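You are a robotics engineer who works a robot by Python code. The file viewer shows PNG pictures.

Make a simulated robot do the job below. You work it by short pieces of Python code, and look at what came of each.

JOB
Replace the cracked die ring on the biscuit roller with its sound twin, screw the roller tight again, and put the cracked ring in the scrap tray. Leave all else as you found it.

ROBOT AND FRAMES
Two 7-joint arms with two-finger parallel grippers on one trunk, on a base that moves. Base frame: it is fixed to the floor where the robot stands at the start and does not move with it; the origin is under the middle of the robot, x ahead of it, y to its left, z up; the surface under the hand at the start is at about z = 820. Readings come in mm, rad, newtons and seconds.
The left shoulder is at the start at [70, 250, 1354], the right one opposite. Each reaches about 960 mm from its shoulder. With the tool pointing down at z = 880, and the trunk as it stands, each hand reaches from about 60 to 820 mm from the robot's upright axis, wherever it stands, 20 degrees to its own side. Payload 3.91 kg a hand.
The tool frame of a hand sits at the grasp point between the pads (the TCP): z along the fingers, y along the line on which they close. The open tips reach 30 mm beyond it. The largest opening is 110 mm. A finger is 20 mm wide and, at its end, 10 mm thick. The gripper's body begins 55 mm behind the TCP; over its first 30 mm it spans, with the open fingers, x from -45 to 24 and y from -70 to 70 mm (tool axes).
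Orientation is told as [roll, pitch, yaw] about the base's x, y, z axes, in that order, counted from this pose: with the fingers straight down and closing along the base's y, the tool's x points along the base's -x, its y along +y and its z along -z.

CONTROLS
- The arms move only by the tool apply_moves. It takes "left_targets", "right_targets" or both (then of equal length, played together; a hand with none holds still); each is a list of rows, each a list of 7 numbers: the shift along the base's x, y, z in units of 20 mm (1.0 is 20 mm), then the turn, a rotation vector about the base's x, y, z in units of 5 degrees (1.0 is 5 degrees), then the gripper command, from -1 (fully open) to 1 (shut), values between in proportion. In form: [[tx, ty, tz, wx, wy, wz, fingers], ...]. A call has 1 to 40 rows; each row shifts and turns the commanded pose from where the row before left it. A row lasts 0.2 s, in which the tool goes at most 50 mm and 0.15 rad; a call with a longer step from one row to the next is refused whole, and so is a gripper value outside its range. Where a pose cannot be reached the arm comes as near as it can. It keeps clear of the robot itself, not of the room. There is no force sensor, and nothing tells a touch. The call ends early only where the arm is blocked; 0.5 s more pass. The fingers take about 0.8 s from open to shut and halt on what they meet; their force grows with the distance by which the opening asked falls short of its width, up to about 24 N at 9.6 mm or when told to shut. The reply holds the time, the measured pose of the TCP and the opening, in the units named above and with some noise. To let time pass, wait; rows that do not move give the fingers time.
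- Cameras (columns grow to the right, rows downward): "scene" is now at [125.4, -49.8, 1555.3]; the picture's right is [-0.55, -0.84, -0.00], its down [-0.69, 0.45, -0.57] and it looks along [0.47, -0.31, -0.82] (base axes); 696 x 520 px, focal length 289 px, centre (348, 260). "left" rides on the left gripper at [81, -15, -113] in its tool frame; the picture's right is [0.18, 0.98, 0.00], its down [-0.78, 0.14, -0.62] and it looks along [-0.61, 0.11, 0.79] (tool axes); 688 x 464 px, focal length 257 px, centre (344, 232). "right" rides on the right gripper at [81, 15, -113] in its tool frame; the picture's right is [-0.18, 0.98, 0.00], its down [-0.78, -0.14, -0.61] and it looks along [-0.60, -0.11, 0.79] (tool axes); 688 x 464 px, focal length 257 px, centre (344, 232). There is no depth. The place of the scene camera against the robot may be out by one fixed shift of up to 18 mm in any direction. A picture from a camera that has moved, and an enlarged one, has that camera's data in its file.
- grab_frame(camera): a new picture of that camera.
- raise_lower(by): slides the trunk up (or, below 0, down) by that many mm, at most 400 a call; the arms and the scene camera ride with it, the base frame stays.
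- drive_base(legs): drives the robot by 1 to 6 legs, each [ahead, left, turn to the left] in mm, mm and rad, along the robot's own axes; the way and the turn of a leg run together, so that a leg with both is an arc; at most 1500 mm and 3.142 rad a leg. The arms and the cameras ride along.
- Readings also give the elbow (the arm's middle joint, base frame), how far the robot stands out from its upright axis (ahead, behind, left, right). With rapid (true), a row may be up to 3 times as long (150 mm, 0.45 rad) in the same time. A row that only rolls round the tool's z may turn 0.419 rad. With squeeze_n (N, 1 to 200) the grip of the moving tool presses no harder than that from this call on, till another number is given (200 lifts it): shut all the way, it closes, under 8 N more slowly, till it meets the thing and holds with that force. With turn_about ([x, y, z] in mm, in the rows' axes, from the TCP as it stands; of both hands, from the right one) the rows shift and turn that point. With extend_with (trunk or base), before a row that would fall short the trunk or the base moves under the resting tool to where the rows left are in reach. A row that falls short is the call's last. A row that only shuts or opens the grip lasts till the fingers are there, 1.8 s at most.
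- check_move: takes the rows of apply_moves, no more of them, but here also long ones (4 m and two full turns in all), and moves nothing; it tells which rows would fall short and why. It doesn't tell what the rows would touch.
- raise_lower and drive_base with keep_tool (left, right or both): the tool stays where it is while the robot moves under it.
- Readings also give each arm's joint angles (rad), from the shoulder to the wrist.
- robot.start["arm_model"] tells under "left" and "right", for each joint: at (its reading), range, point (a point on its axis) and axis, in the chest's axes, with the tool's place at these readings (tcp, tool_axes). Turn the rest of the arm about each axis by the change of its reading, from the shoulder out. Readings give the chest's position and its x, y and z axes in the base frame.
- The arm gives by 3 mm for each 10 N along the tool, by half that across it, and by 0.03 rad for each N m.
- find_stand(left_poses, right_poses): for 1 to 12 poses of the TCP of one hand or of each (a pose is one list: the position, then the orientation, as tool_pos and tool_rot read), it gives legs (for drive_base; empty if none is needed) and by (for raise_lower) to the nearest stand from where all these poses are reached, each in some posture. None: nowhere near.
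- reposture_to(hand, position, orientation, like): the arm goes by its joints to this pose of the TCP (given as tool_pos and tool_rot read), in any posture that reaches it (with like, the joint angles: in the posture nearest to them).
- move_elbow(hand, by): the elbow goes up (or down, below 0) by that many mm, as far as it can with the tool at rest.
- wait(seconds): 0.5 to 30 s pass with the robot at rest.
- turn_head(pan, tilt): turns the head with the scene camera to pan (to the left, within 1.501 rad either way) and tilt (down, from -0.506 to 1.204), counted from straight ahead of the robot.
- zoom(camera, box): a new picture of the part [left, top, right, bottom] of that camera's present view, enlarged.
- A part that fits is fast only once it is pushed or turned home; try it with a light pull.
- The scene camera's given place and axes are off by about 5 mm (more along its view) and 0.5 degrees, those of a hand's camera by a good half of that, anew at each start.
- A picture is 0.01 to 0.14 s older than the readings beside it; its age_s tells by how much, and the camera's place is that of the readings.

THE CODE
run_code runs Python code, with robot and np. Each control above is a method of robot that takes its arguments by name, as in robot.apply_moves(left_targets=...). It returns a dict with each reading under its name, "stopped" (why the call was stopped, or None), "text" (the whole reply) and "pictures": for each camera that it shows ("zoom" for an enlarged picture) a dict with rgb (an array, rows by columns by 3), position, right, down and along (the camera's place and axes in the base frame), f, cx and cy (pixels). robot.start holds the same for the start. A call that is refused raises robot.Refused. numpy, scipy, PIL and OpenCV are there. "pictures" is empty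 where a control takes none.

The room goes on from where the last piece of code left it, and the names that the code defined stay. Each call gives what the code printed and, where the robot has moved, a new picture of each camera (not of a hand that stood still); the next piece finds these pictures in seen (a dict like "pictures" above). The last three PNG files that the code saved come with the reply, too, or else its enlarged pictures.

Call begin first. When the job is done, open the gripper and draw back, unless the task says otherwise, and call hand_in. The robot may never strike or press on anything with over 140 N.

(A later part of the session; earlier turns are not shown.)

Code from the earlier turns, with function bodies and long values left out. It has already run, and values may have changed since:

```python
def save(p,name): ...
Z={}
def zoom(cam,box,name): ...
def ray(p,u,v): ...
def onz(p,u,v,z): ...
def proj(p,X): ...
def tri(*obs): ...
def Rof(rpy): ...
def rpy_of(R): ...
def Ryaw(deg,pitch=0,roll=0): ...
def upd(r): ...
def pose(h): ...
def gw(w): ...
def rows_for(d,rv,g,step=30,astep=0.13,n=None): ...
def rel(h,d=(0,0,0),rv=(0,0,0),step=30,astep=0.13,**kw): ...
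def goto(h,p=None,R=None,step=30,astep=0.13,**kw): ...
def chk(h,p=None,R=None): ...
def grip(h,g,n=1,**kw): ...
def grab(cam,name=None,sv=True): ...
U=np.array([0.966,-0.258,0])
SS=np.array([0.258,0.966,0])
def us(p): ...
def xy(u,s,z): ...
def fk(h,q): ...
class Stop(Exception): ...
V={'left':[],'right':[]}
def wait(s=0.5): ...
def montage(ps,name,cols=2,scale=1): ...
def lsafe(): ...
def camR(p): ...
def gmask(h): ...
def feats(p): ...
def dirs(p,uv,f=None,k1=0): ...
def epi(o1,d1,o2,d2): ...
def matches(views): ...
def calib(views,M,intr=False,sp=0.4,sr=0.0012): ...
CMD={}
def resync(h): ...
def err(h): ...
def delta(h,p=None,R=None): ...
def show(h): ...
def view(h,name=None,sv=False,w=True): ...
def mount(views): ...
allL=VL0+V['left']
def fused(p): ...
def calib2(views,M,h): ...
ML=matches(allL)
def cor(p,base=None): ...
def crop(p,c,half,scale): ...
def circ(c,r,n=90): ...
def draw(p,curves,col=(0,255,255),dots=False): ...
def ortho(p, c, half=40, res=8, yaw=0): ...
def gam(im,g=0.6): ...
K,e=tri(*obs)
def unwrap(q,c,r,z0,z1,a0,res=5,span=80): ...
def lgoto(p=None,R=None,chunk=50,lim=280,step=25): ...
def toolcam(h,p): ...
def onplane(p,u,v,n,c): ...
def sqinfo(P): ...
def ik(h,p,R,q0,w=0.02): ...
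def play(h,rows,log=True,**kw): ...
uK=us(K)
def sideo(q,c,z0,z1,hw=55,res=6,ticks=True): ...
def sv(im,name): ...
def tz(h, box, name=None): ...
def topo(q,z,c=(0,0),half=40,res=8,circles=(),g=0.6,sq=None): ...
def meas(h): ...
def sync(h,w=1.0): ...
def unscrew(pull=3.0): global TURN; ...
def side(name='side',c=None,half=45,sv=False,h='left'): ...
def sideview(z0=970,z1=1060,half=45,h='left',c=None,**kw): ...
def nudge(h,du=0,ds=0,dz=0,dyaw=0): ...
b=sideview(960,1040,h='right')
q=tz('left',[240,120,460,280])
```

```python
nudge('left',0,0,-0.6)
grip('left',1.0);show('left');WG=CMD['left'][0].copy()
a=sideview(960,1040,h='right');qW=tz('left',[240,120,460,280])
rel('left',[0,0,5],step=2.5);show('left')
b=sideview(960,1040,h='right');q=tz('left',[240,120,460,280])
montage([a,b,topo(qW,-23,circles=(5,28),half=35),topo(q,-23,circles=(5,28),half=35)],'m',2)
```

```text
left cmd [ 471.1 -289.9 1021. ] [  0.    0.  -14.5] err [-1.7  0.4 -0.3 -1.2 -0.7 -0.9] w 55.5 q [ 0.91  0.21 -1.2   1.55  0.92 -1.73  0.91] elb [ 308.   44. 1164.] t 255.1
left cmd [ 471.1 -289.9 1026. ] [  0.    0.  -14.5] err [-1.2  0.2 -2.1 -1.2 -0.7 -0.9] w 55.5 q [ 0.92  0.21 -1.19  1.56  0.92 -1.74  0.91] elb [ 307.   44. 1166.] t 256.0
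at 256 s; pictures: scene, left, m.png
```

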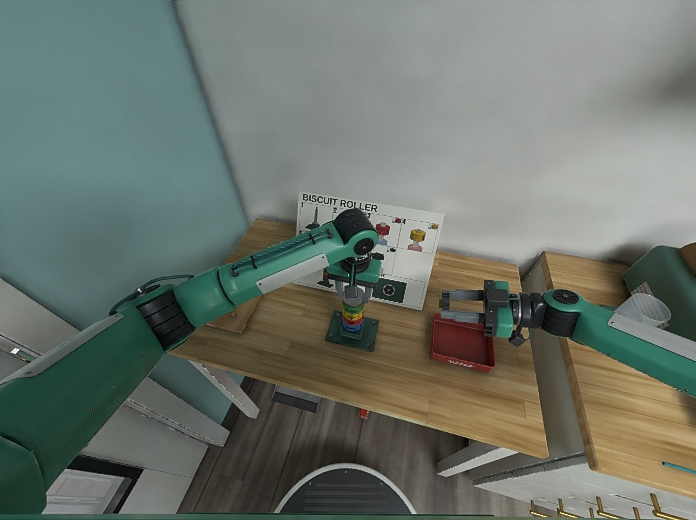

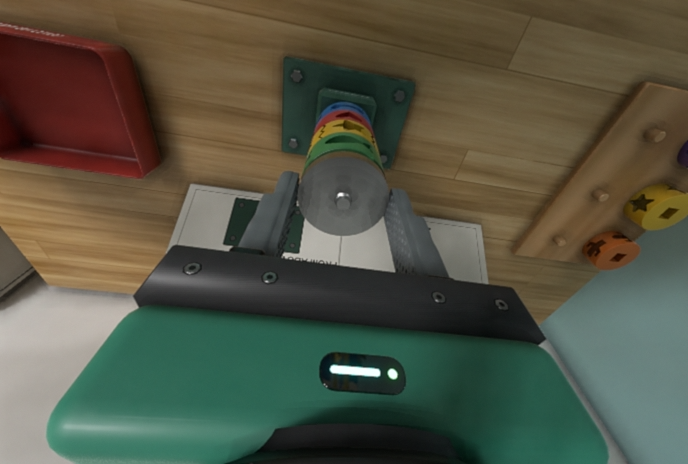

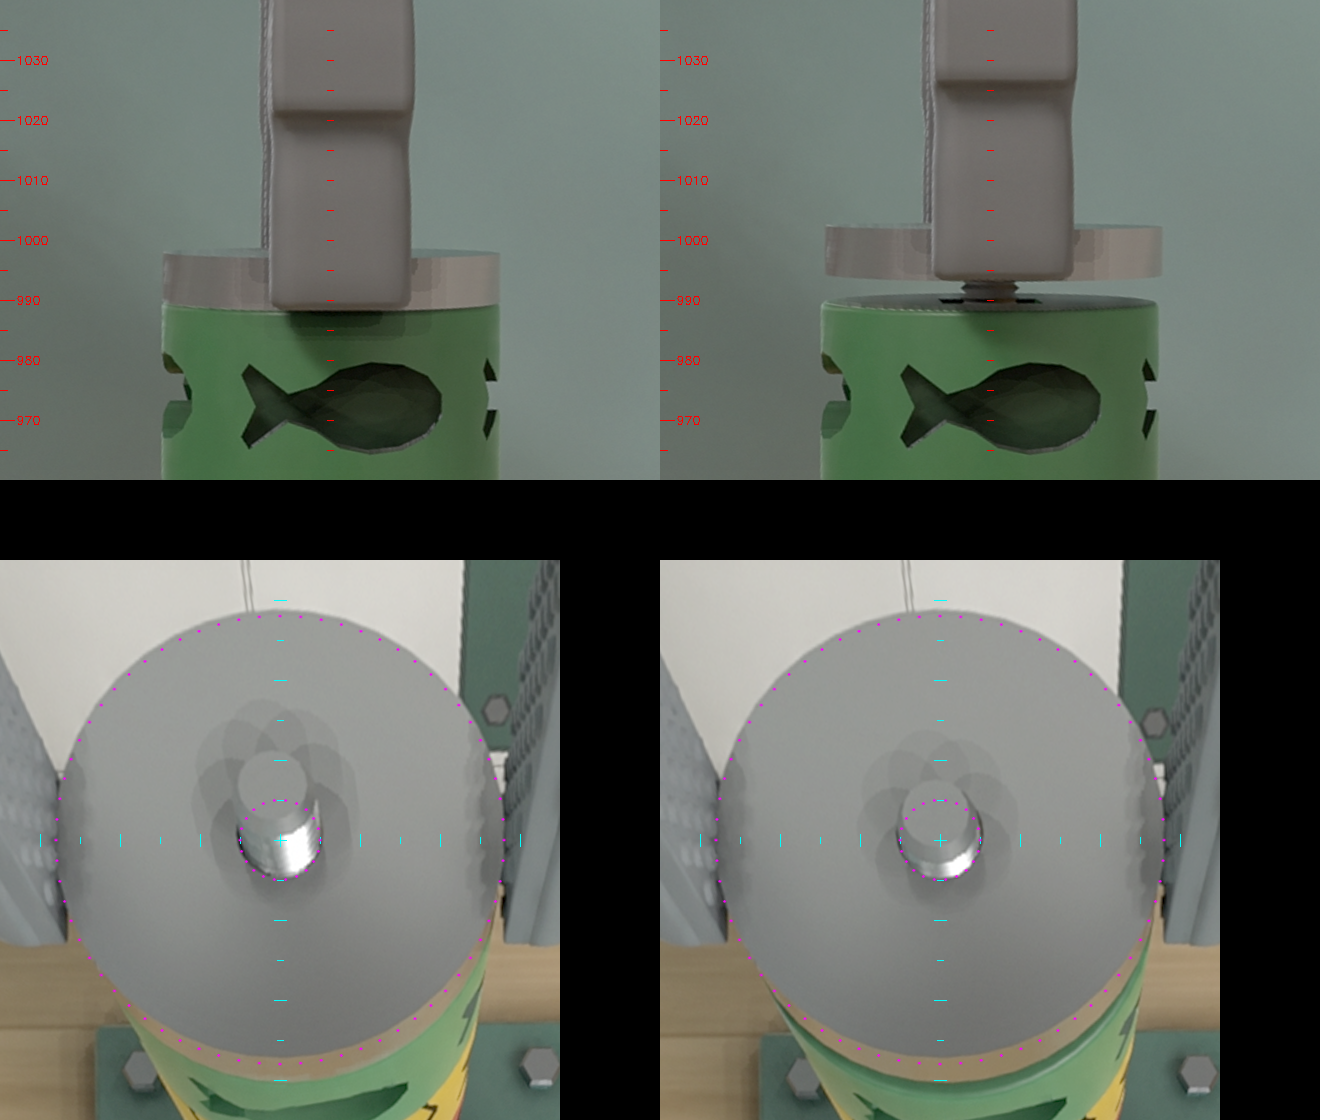

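```python
rel('left',[0,0,18],step=4);wait(0.5);show('left');print(meas('left')[0])
refW_side=sideview(960,1040,h='right');refW=view('left');refWq=tz('left',[240,60,460,280])
zs=[]
for i,j,a,b in ML:
    A,B=cor(allL[i]),cor(allL[j])
    if np.linalg.norm(A['position']-B['position'])<90: continue
    for u,v in zip(a,b):
        X,e=tri((A,*u),(B,*v))
        if e[0]<0.4 and 800<X[2]<835 and 350<X@U<640: zs.append(X)
zs=np.array(zs);print(len(zs),np.percentile(zs[:,2],[10,25,50,75,90]))
montage([refW_side,topo(refWq,-23,circles=(5,28),half=35)],'m',2)
```

```text
left cmd [ 471.1 -289.9 1044. ] [  0.    0.  -14.5] err [ 0.1  0.5 -2.4 -1.2 -0.7 -0.9] w 55.5 q [ 0.95  0.21 -1.19  1.58  0.95 -1.76  0.93] elb [ 315.   43. 1177.] t 257.7
[ 471.53  -289.423 1041.852]
1258 [816.884 819.825 821.238 823.056 826.278]
at 258 s; pictures: scene, left, m.png
```

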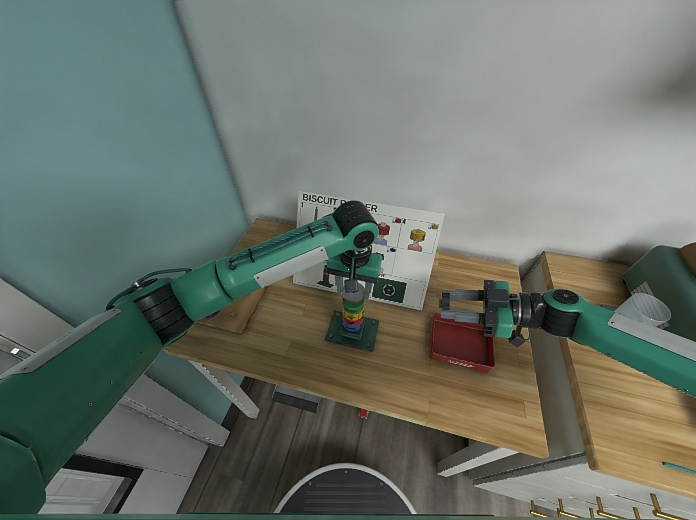

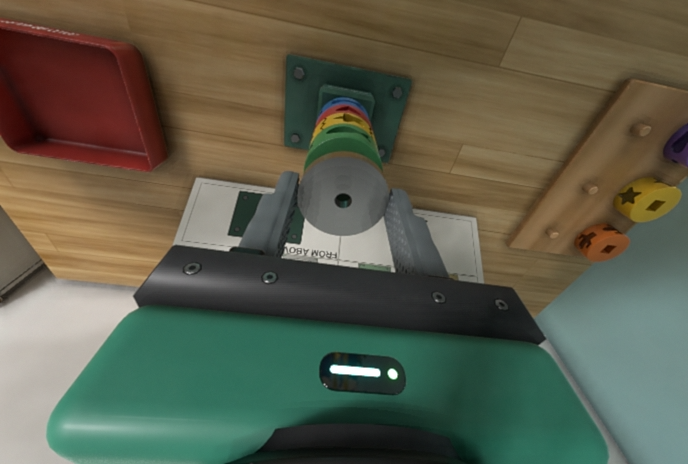

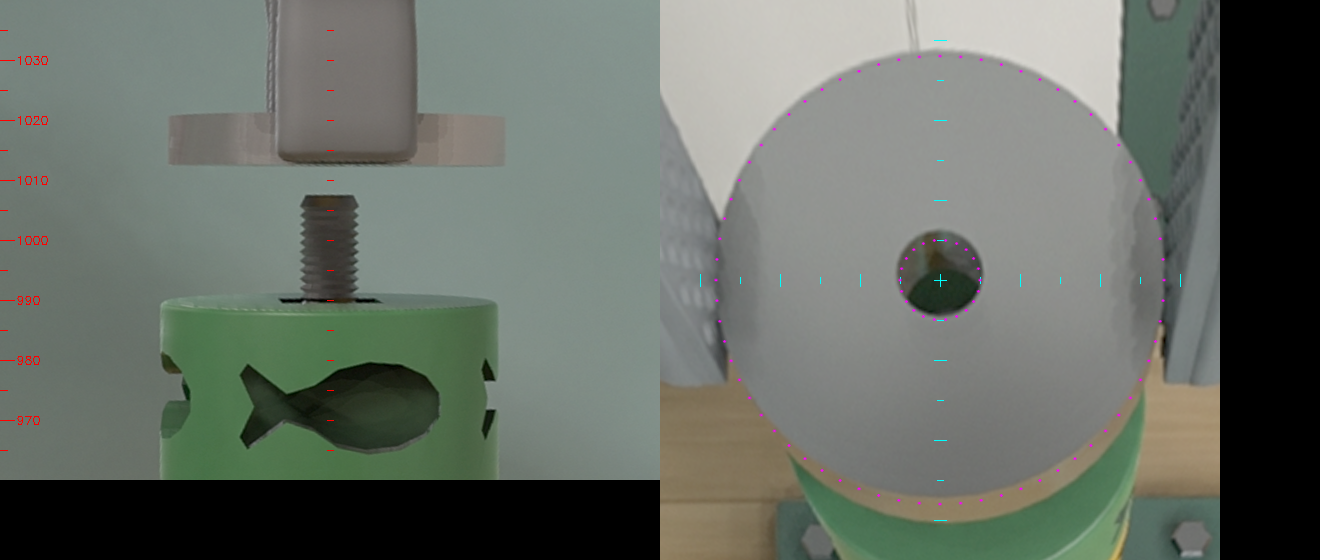

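```python
rel('left',[0,0,15],step=15)
PW=xy(470,25,0)
lgoto(PW+[0,0,1040],None,chunk=70,lim=285);show('left')
lgoto(PW+[0,0,875],None,chunk=60,lim=285);wait(0.5);sync('left',0.7);goto('left',PW+[0,0,862],Ryaw(-14.5),step=8);wait(0.5);sync('left',0.5);show('left')
for z in (856,853,851,849.5):
    goto('left',PW+[0,0,z],None,step=3);print(z,meas('left')[0])
def szoom(X,half=25,name='sz'):
    p=grab('scene');uv=proj(p,X);return zoom('scene',[uv[0]-half*1.33,uv[1]-half,uv[0]+half*1.33,uv[1]+half],name)
szoom(PW+[0,0,835],30)
```

```text
elbow s 263
left cmd [ 460.5  -97.1 1040. ] [  0.    0.  -14.5] err [ 0.6  1.   1.7 -1.2 -0.7 -0.9] w 55.5 q [ 0.86  0.64 -1.09  1.83  1.03 -1.71  0.75] elb [ 246.  207. 1190.] t 261.9
elbow s 229
left cmd [460.  -97.2 861.6] [ -0.    0.  -14.5] err [-0.5 -0.3 -0.5 -0.6 -0.9 -0.9] w 55.5 q [ 0.68  0.55 -1.2   1.52  0.85 -1.38  0.63] elb [ 214.  174. 1132.] t 266.6
856 [460.888 -97.231 856.08 ]
853 [460.05  -96.304 853.477]
851 [461.861 -95.199 851.524]
849.5 [462.995 -96.792 849.404]
at 269 s; pictures: scene, left, sz.png
```

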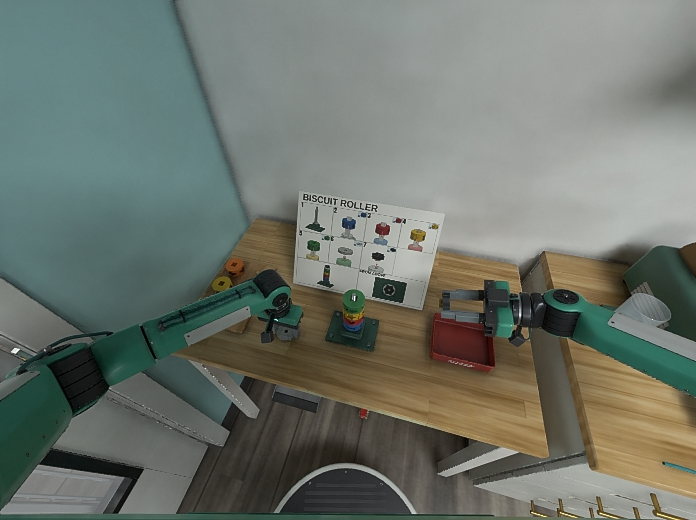

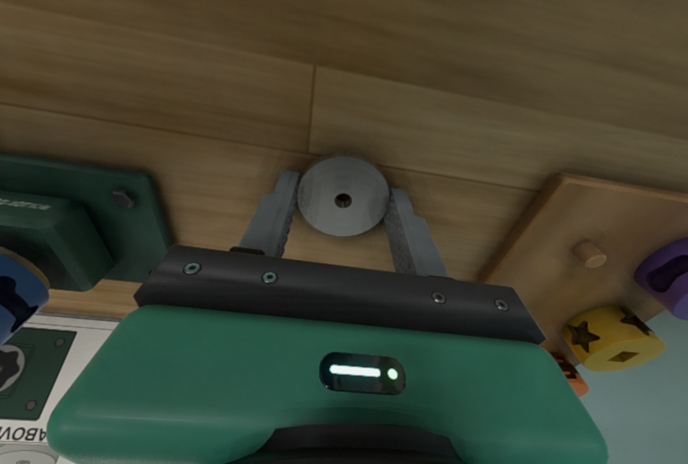

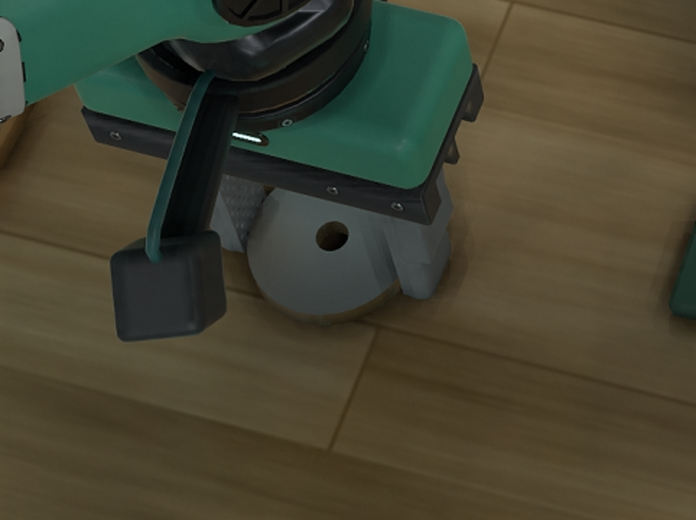

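```python
q0=tz('left',[240,120,460,280])
goto('left',PW+[0,0,848],None,step=3);print(meas('left')[0]);show('left')
q1=tz('left',[240,120,460,280])
goto('left',PW+[0,0,849.3],None,step=3)
grip('left',gw(76));show('left');PWm=meas('left')[0];print(PWm)
q2=tz('left',[240,120,460,280]);refWtab=q2
rel('left',[0,0,40],step=15)
montage([topo(q,-23,circles=(5,28),half=35,res=6) for q in (q0,q1,q2)],'m',3)
```

```text
[461.317 -97.141 850.097]
left cmd [460.5 -97.1 848. ] [ -0.    0.  -14.5] err [ 0.4 -0.1  2.  -0.8 -1.9 -0.9] w 55.5 q [ 0.68  0.54 -1.2   1.49  0.84 -1.36  0.62] elb [ 215.  169. 1131.] t 269.6
left cmd [460.5 -97.1 849.3] [ -0.    0.  -14.5] err [ 0.  -0.5  0.9 -0.6 -0.9 -0.9] w 76.7 q [ 0.68  0.54 -1.2   1.49  0.84 -1.36  0.62] elb [ 217.  168. 1129.] t 270.5
[460.955 -97.552 850.317]
at 272 s; pictures: scene, left, m.png
```

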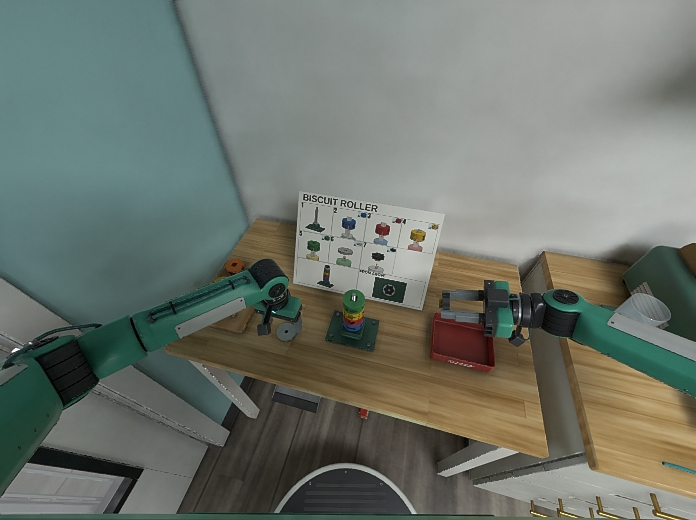

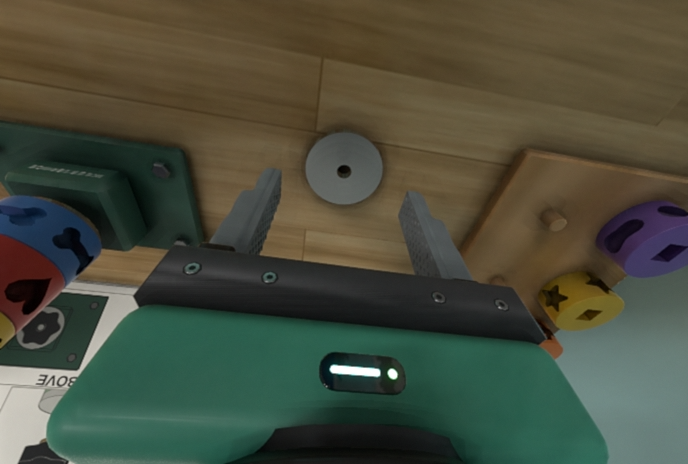

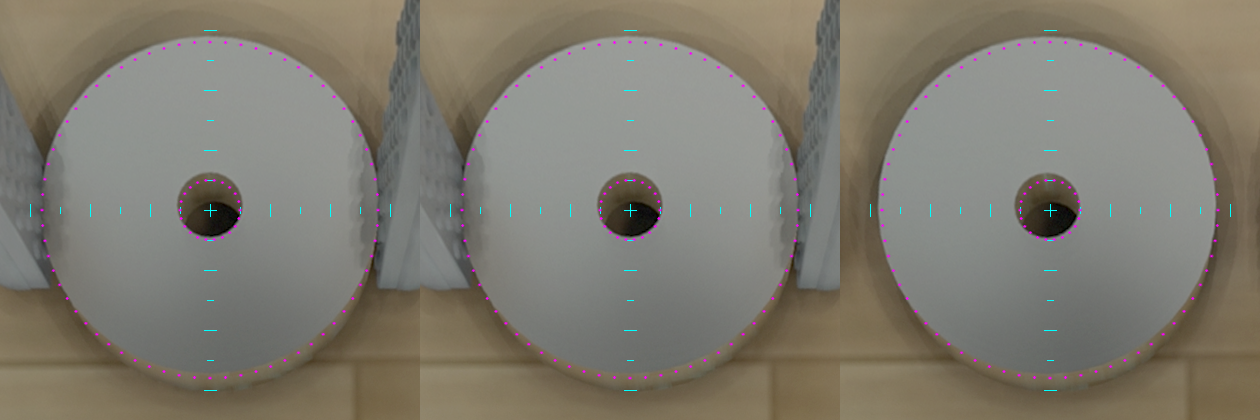

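```python
lgoto(PW+[0,0,1050],None,chunk=60,lim=285)
lgoto([K[0],K[1],1055],Ryaw(-14.5),chunk=70,lim=285);wait(0.5);sync('left',0.7)
goto('left',[K[0],K[1],1025],Ryaw(-14.5),step=10);wait(0.5);sync('left',0.4);show('left')
q=tz('left',[240,110,460,270]);a=topo(q,990-1025,circles=(28,),half=35)
goto('left',[K[0],K[1],996],Ryaw(-14.5),step=8);wait(0.5);show('left');print(meas('left')[0])
b=sideview(940,1020,h='right');q=tz('left',[230,130,470,300])
montage([b,topo(q,-6,circles=(28,),half=35),a],'m',3)
```

```text
elbow s 264
elbow s 121
left cmd [ 470.3 -289.3 1025.2] [ -0.    0.  -14.5] err [ 0.5 -0.1  0.  -0.5 -1.1 -1.2] w 76.7 q [ 0.92  0.21 -1.2   1.56  0.93 -1.73  0.92] elb [ 307.   48. 1169.] t 280.6
left cmd [ 469.9 -289.5  996. ] [  0.    0.  -14.5] err [ 0.4  1.9  1.6 -1.2 -0.7 -0.9] w 76.7 q [ 0.89  0.21 -1.22  1.52  0.9  -1.68  0.9 ] elb [ 298.   45. 1157.] t 282.3
[ 470.453 -288.247  996.787]
at 282 s; pictures: scene, left, m.png
```

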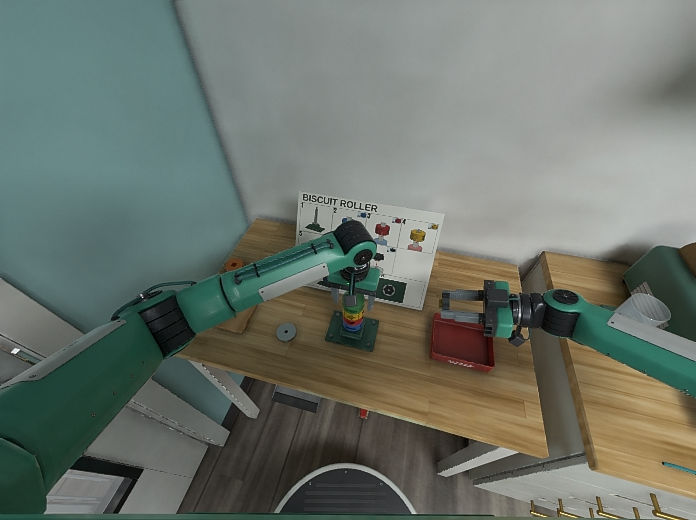

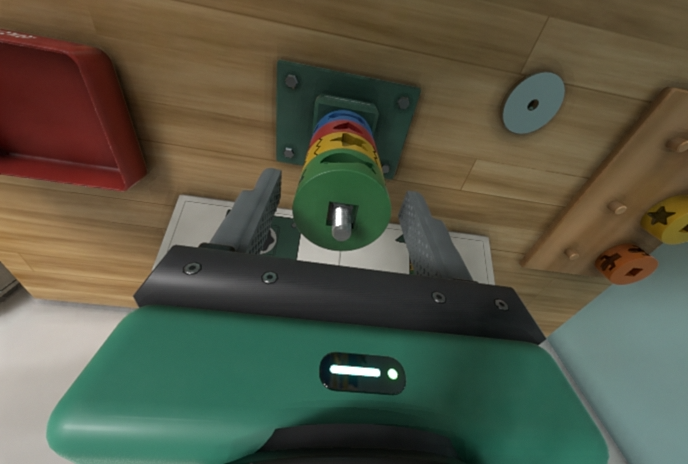

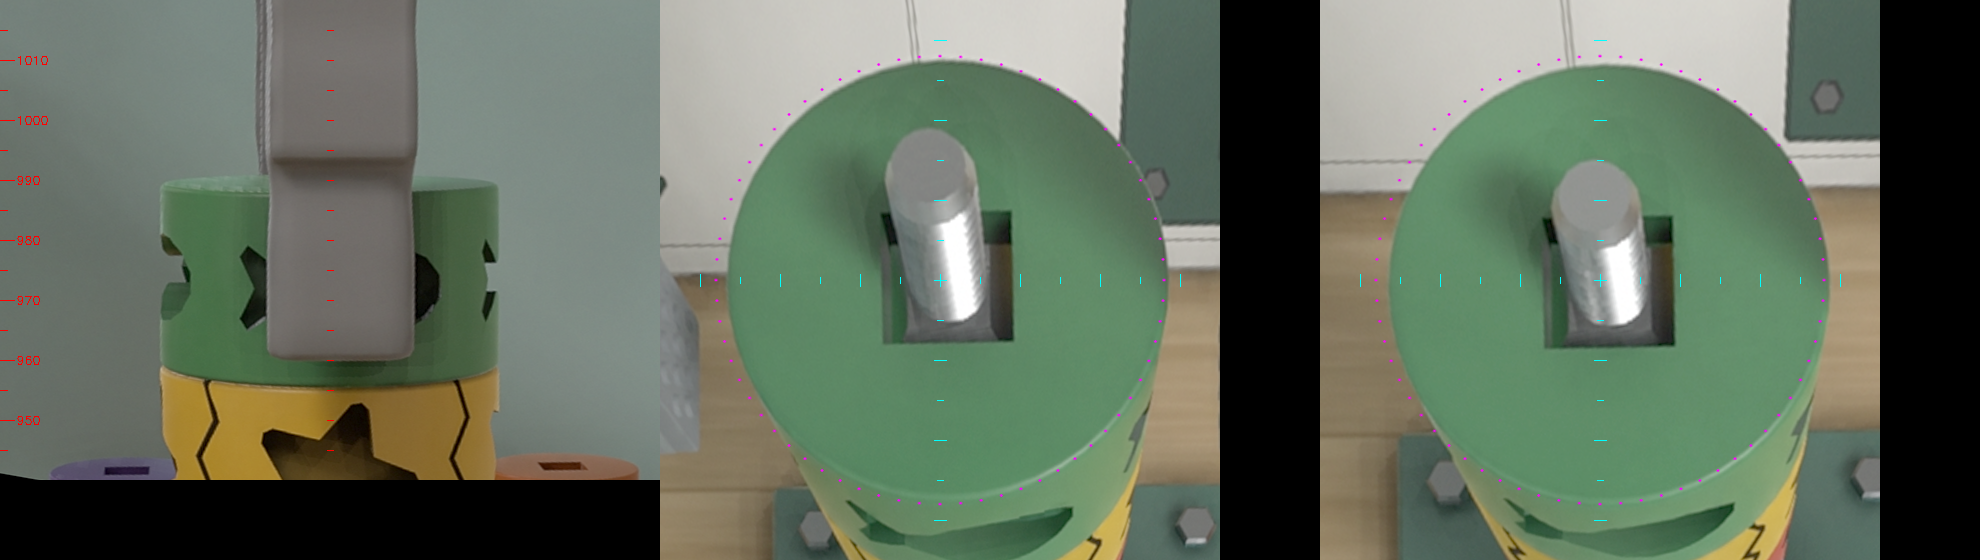

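```python
nudge('left',0,-1.0,0,1.0)
grip('left',1.0);show('left');GG=CMD['left'][0].copy();print(meas('left')[0])
q0=tz('left',[230,130,470,300])
rel('left',[0,0,10],step=3);show('left')
a=sideview(940,1020,h='right');q=tz('left',[230,130,470,300])
montage([a,topo(q0,-6,circles=(28,),half=35),topo(q,-6,circles=(28,),half=35)],'m',3)
```

```text
left cmd [ 469.6 -290.5  996. ] [  0.    0.  -13.5] err [-0.2  0.8 -0.6  3.2 -3.9 -1.4] w 55.0 q [ 0.89  0.2  -1.22  1.52  0.89 -1.69  0.92] elb [ 299.   44. 1158.] t 284.3
[ 469.48  -289.781  995.254]
left cmd [ 469.6 -290.5 1006. ] [  0.    0.  -13.5] err [-0.9  1.2 -1.8  5.1 -4.3 -1.4] w 55.0 q [ 0.9   0.2  -1.22  1.54  0.89 -1.7   0.92] elb [ 306.   42. 1160.] t 285.4
at 285 s; pictures: scene, left, m.png
```

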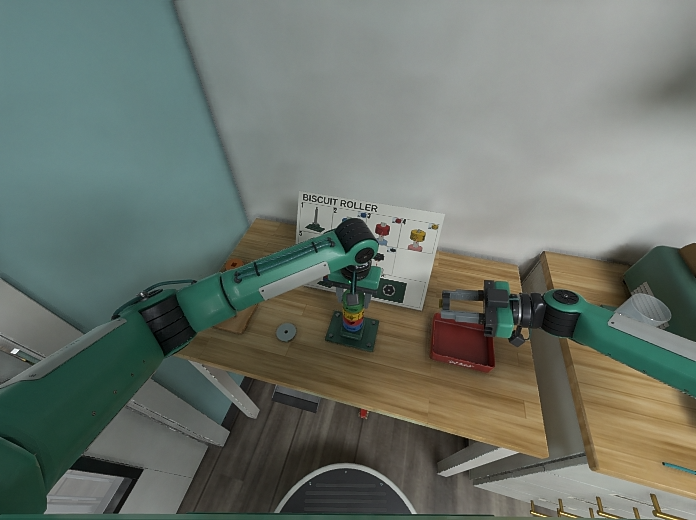

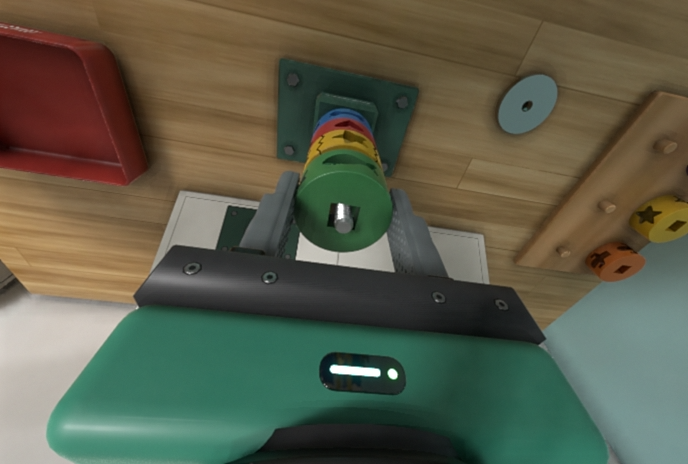

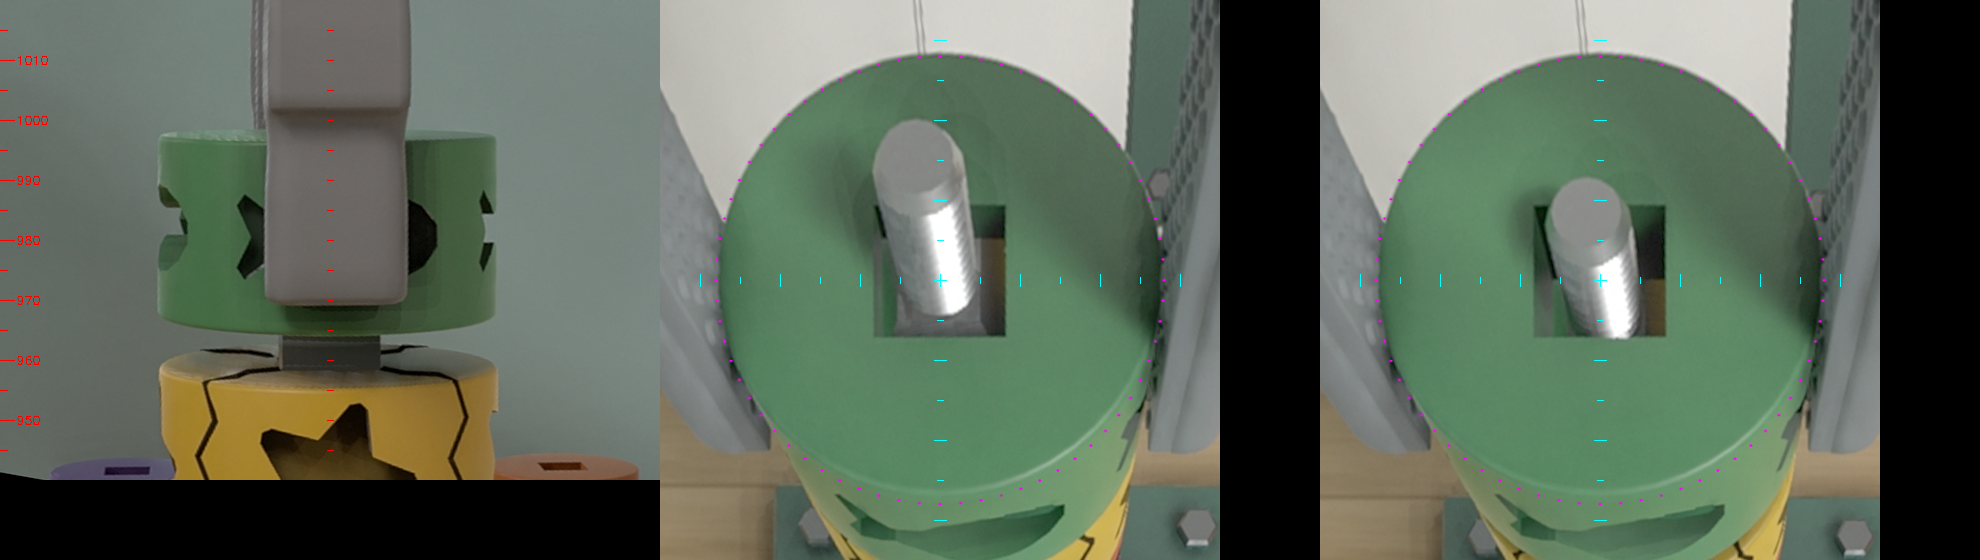

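```python
rel('left',[0,0,17],step=4);wait(0.5);show('left');print(meas('left')[0])
refG1=view('left');a=sideview(950,1040,h='right');refG1q=tz('left',[230,40,470,260])
rel('left',[0,0,28],step=5);wait(0.5);show('left');print(meas('left')[0])
refG2=view('left');b=sideview(950,1040,h='right');refG2q=tz('left',[230,40,470,260])
montage([a,b],'m',2)
```

```text
left cmd [ 469.6 -290.5 1023. ] [  0.    0.  -13.5] err [-1.2  0.5  1.3  3.2 -3.9 -1.4] w 55.0 q [ 0.92  0.21 -1.2   1.56  0.91 -1.74  0.93] elb [ 308.   40. 1162.] t 287.3
[ 468.396 -289.385 1024.243]
left cmd [ 469.6 -290.5 1051. ] [  0.    0.  -13.5] err [-0.1 -0.6  0.1  3.7 -1.9 -1.4] w 55.0 q [ 0.95  0.21 -1.18  1.59  0.95 -1.78  0.96] elb [ 315.   42. 1177.] t 289.7
[ 469.178 -290.725 1050.956]
at 290 s; pictures: scene, left, m.png
```

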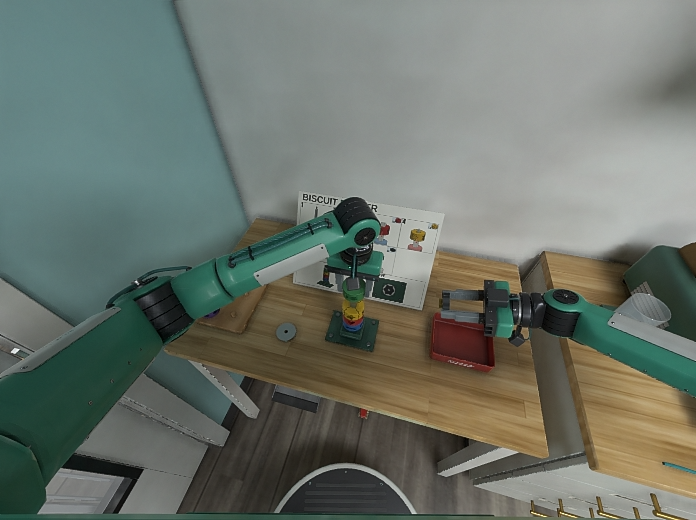

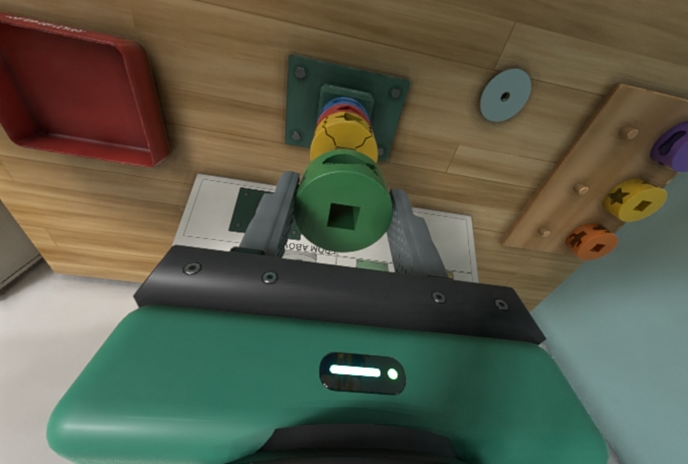

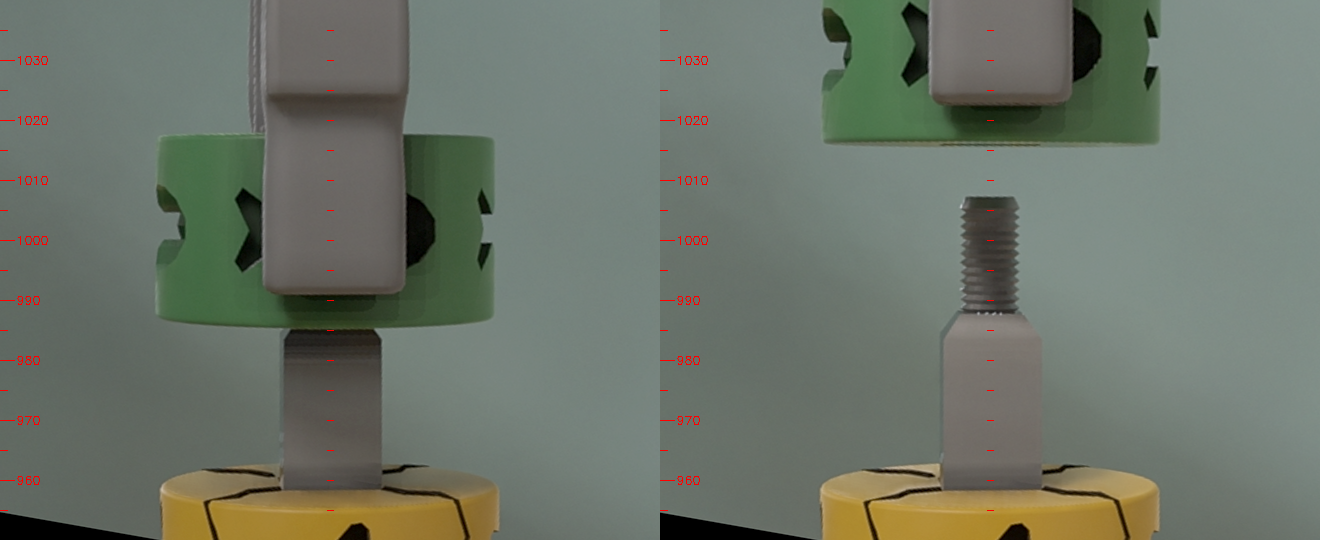

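```python
rel('left',[0,0,12],step=12)
PG=xy(565,25,0)
lgoto(PG+[0,0,1055],None,chunk=70,lim=285);show('left')
lgoto(PG+[0,0,880],None,chunk=60,lim=285);wait(0.5);sync('left',0.7);goto('left',PG+[0,0,866],Ryaw(-13.5),step=8);wait(0.5);sync('left',0.5);show('left')
for z in (860,857,855,853.5):
    goto('left',PG+[0,0,z],None,step=3);print(z,meas('left')[0])
```

```text
elbow s 218
left cmd [ 552.2 -121.6 1055. ] [  0.    0.  -13.5] err [ 0.7 -2.3 -0.5  3.7 -1.9 -1.4] w 55.0 q [ 0.99  0.48 -1.09  1.52  1.04 -1.7   0.63] elb [ 296.  146. 1206.] t 293.9
elbow s 181
left cmd [ 552.4 -121.8  865.7] [  0.1   0.  -13.5] err [ 0.1 -0.5 -0.3  1.8 -1.5 -0.8] w 55.0 q [ 0.81  0.37 -1.18  1.18  0.89 -1.37  0.49] elb [ 271.  110. 1146.] t 299.3
860 [ 552.74  -122.202  861.854]
857 [ 552.283 -122.158  857.642]
855 [ 552.716 -121.349  856.709]
853.5 [ 551.152 -123.045  855.764]
at 302 s; pictures: scene, left
```

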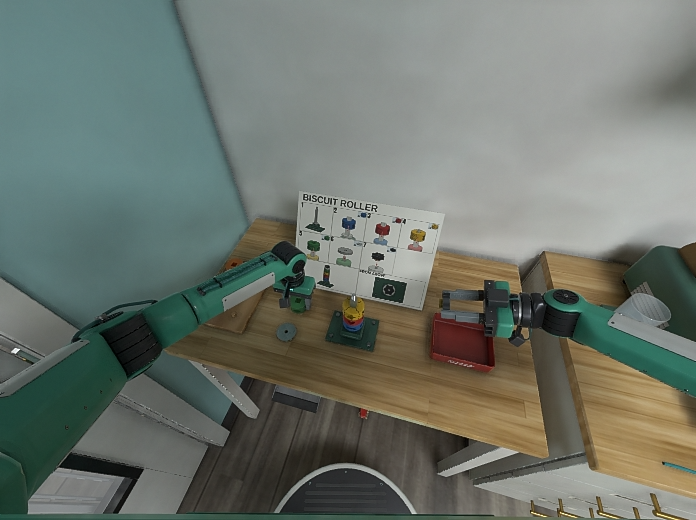

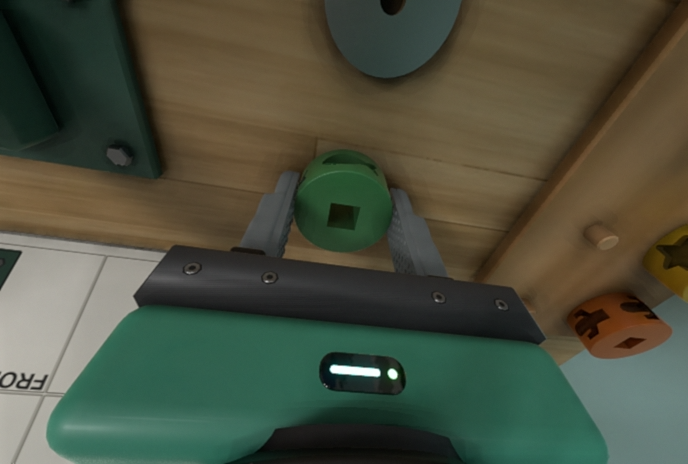

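```python
q0=tz('left',[230,130,470,300])
grip('left',gw(76));PGm=meas('left')[0];print(PGm);q1=tz('left',[230,130,470,300])
rel('left',[0,0,45],step=15)
lgoto(PG+[0,0,1055],None,chunk=60,lim=285)
lgoto([K[0],K[1],1055],Ryaw(-13.5),chunk=70,lim=285);wait(0.5);sync('left',0.7)
goto('left',[K[0],K[1],1000],Ryaw(-13.5),step=10);wait(0.5);sync('left',0.5);show('left')
goto('left',[K[0],K[1],966],Ryaw(-13.5),step=8);wait(0.5);show('left');print(meas('left')[0])
b=sideview(915,1025,h='right',half=50);q=tz('left',[230,130,470,300])
montage([b,topo(q,-6,circles=(28,),half=35),topo(q0,-6,circles=(28,),half=35),topo(q1,-6,circles=(28,),half=35)],'m',2)
```

```text
[ 552.193 -123.285  855.356]
elbow s 219
elbow s 121
left cmd [ 469.6 -289.4 1000.8] [ -0.2  -0.1 -13.6] err [-1.1  0.3  0.5 -4.   0.5 -0.4] w 76.2 q [ 0.89  0.21 -1.21  1.53  0.89 -1.69  0.91] elb [ 301.   45. 1158.] t 312.0
left cmd [ 469.9 -289.5  966. ] [  0.    0.  -13.5] err [ 0.6  0.   1.8 -7.3 -0.3 -1.4] w 76.2 q [ 0.87  0.2  -1.24  1.48  0.87 -1.62  0.89] elb [ 291.   41. 1149.] t 313.9
[ 470.316 -289.113  968.006]
at 314 s; pictures: scene, left, m.png
```

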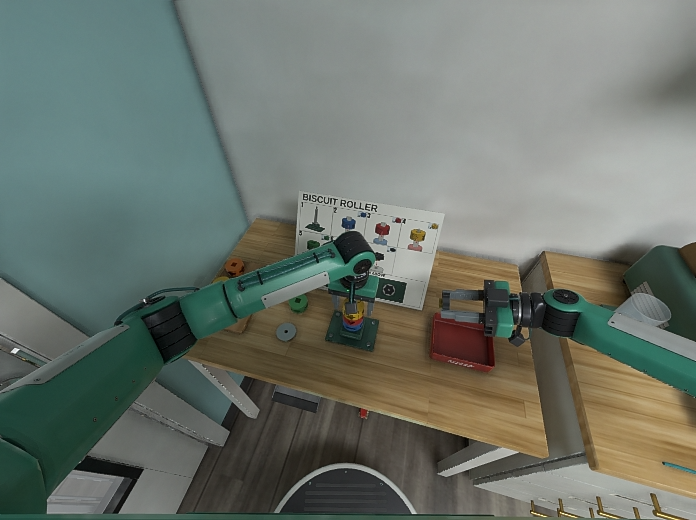

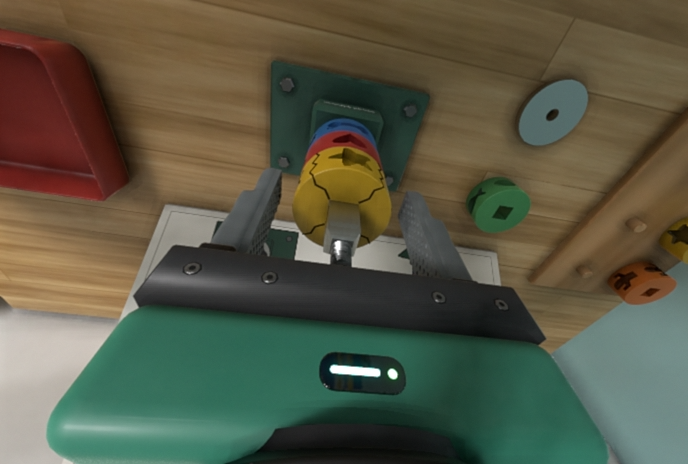

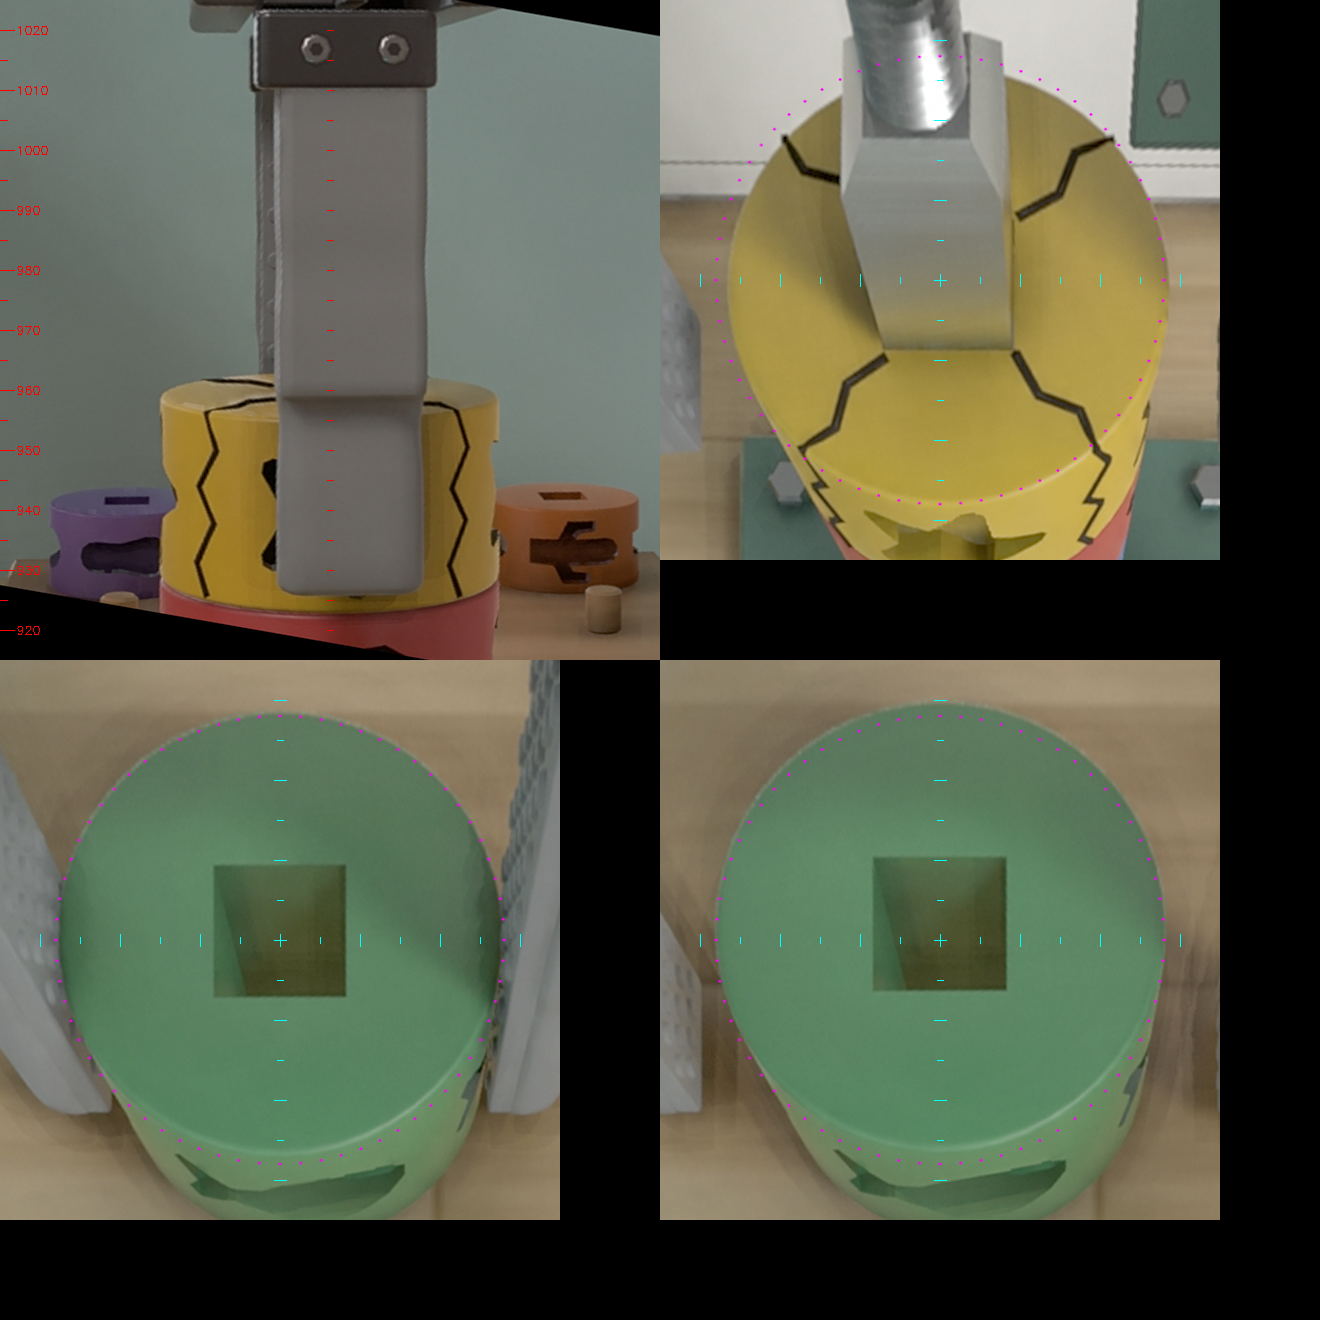

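```python
nudge('left',-1.2,-1.0,0)
grip('left',gw(49),2);show('left');print(meas('left')[0])
rel('left',[0,0,12],step=3);show('left')
a=sideview(915,1025,h='right',half=50);q=tz('left',[230,130,470,300])
montage([a,topo(q,-7,circles=(28,),half=35)],'m',2)
```

```text
left cmd [ 468.4 -290.2  966. ] [  0.    0.  -13.5] err [ 1.9 -0.3 -0.3  3.4  1.2 -1.4] w 55.3 q [ 0.87  0.2  -1.25  1.47  0.87 -1.63  0.9 ] elb [ 299.   41. 1148.] t 315.7
[ 470.096 -290.7    966.287]
left cmd [ 468.4 -290.2  978. ] [  0.    0.  -13.5] err [ 2.1  0.1 -0.2  3.4  1.2 -1.4] w 55.3 q [ 0.88  0.2  -1.24  1.49  0.88 -1.65  0.9 ] elb [ 301.   42. 1153.] t 316.8
at 317 s; pictures: scene, left, m.png
```

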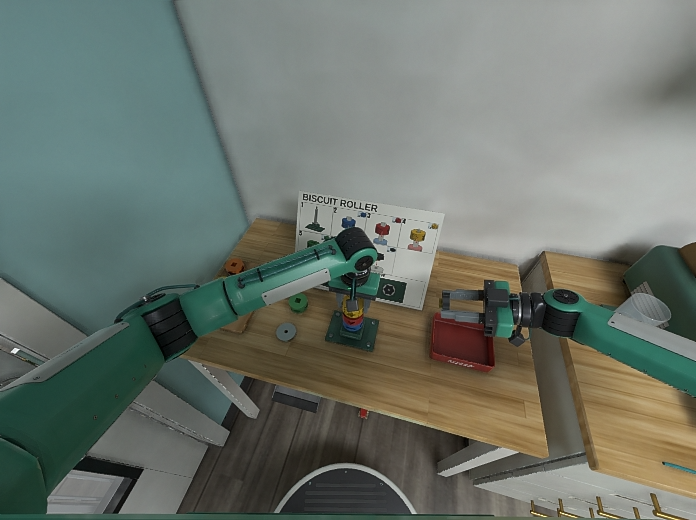

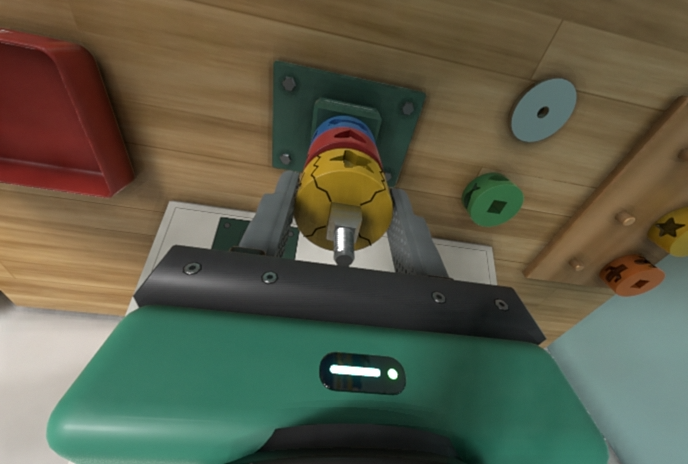

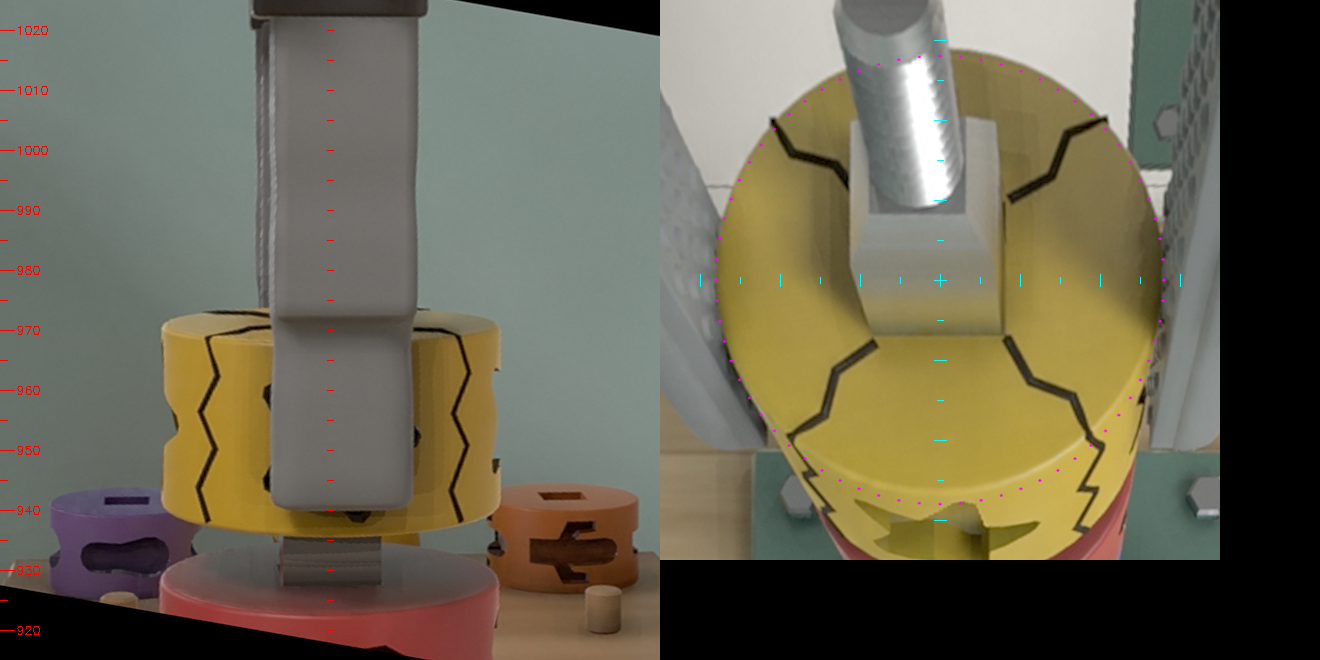

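```python
rel('left',[0,0,45],step=5);show('left');refY1=view('left');print(meas('left')[0])
rel('left',[0,0,42],step=8);show('left')
RP=(CMD['right'][0].copy(),CMD['right'][1].copy())
tg=xy(420,-680,1180)
chk('right',tg,Ryaw(75,-20))
A=cor(V['right'][0]);B=cor(V['left'][1]) 
montage([crop(A,proj(A,[437,-600,835]),90,3),crop(B,proj(B,[437,-600,835]),90,3)],'m',2)
chk('left',[440,-590,1000],Ryaw(-14));
```

```text
left cmd [ 468.4 -290.2 1023. ] [  0.    0.  -13.5] err [ 0.8  0.5  0.4 -1.9  0.5 -2.4] w 55.3 q [ 0.92  0.21 -1.2   1.56  0.92 -1.74  0.93] elb [ 306.   44. 1166.] t 319.0
[ 469.007 -289.63  1023.243]
left cmd [ 468.4 -290.2 1065. ] [  0.    0.  -13.5] err [ 2.   0.4  0.5 -1.9  0.5 -2.4] w 55.3 q [ 0.96  0.21 -1.16  1.61  0.96 -1.81  0.96] elb [ 318.   44. 1179.] t 321.0
every row is in reach
left hand would fall short: row 7, 8 (row 7: the arm would meet the robot's body; short by 20.0 mm and 0.0 rad; no clear posture reaches the last pose from here; it does with the base 0.0 mm ahead and -100.0 to the left; it does with the tool turned by [-0.506, 0.122, 0.0] rad about the base axes; with extend_with the robot looks for a place from which the rows are in reach)
at 321 s; pictures: scene, left, m.png
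```

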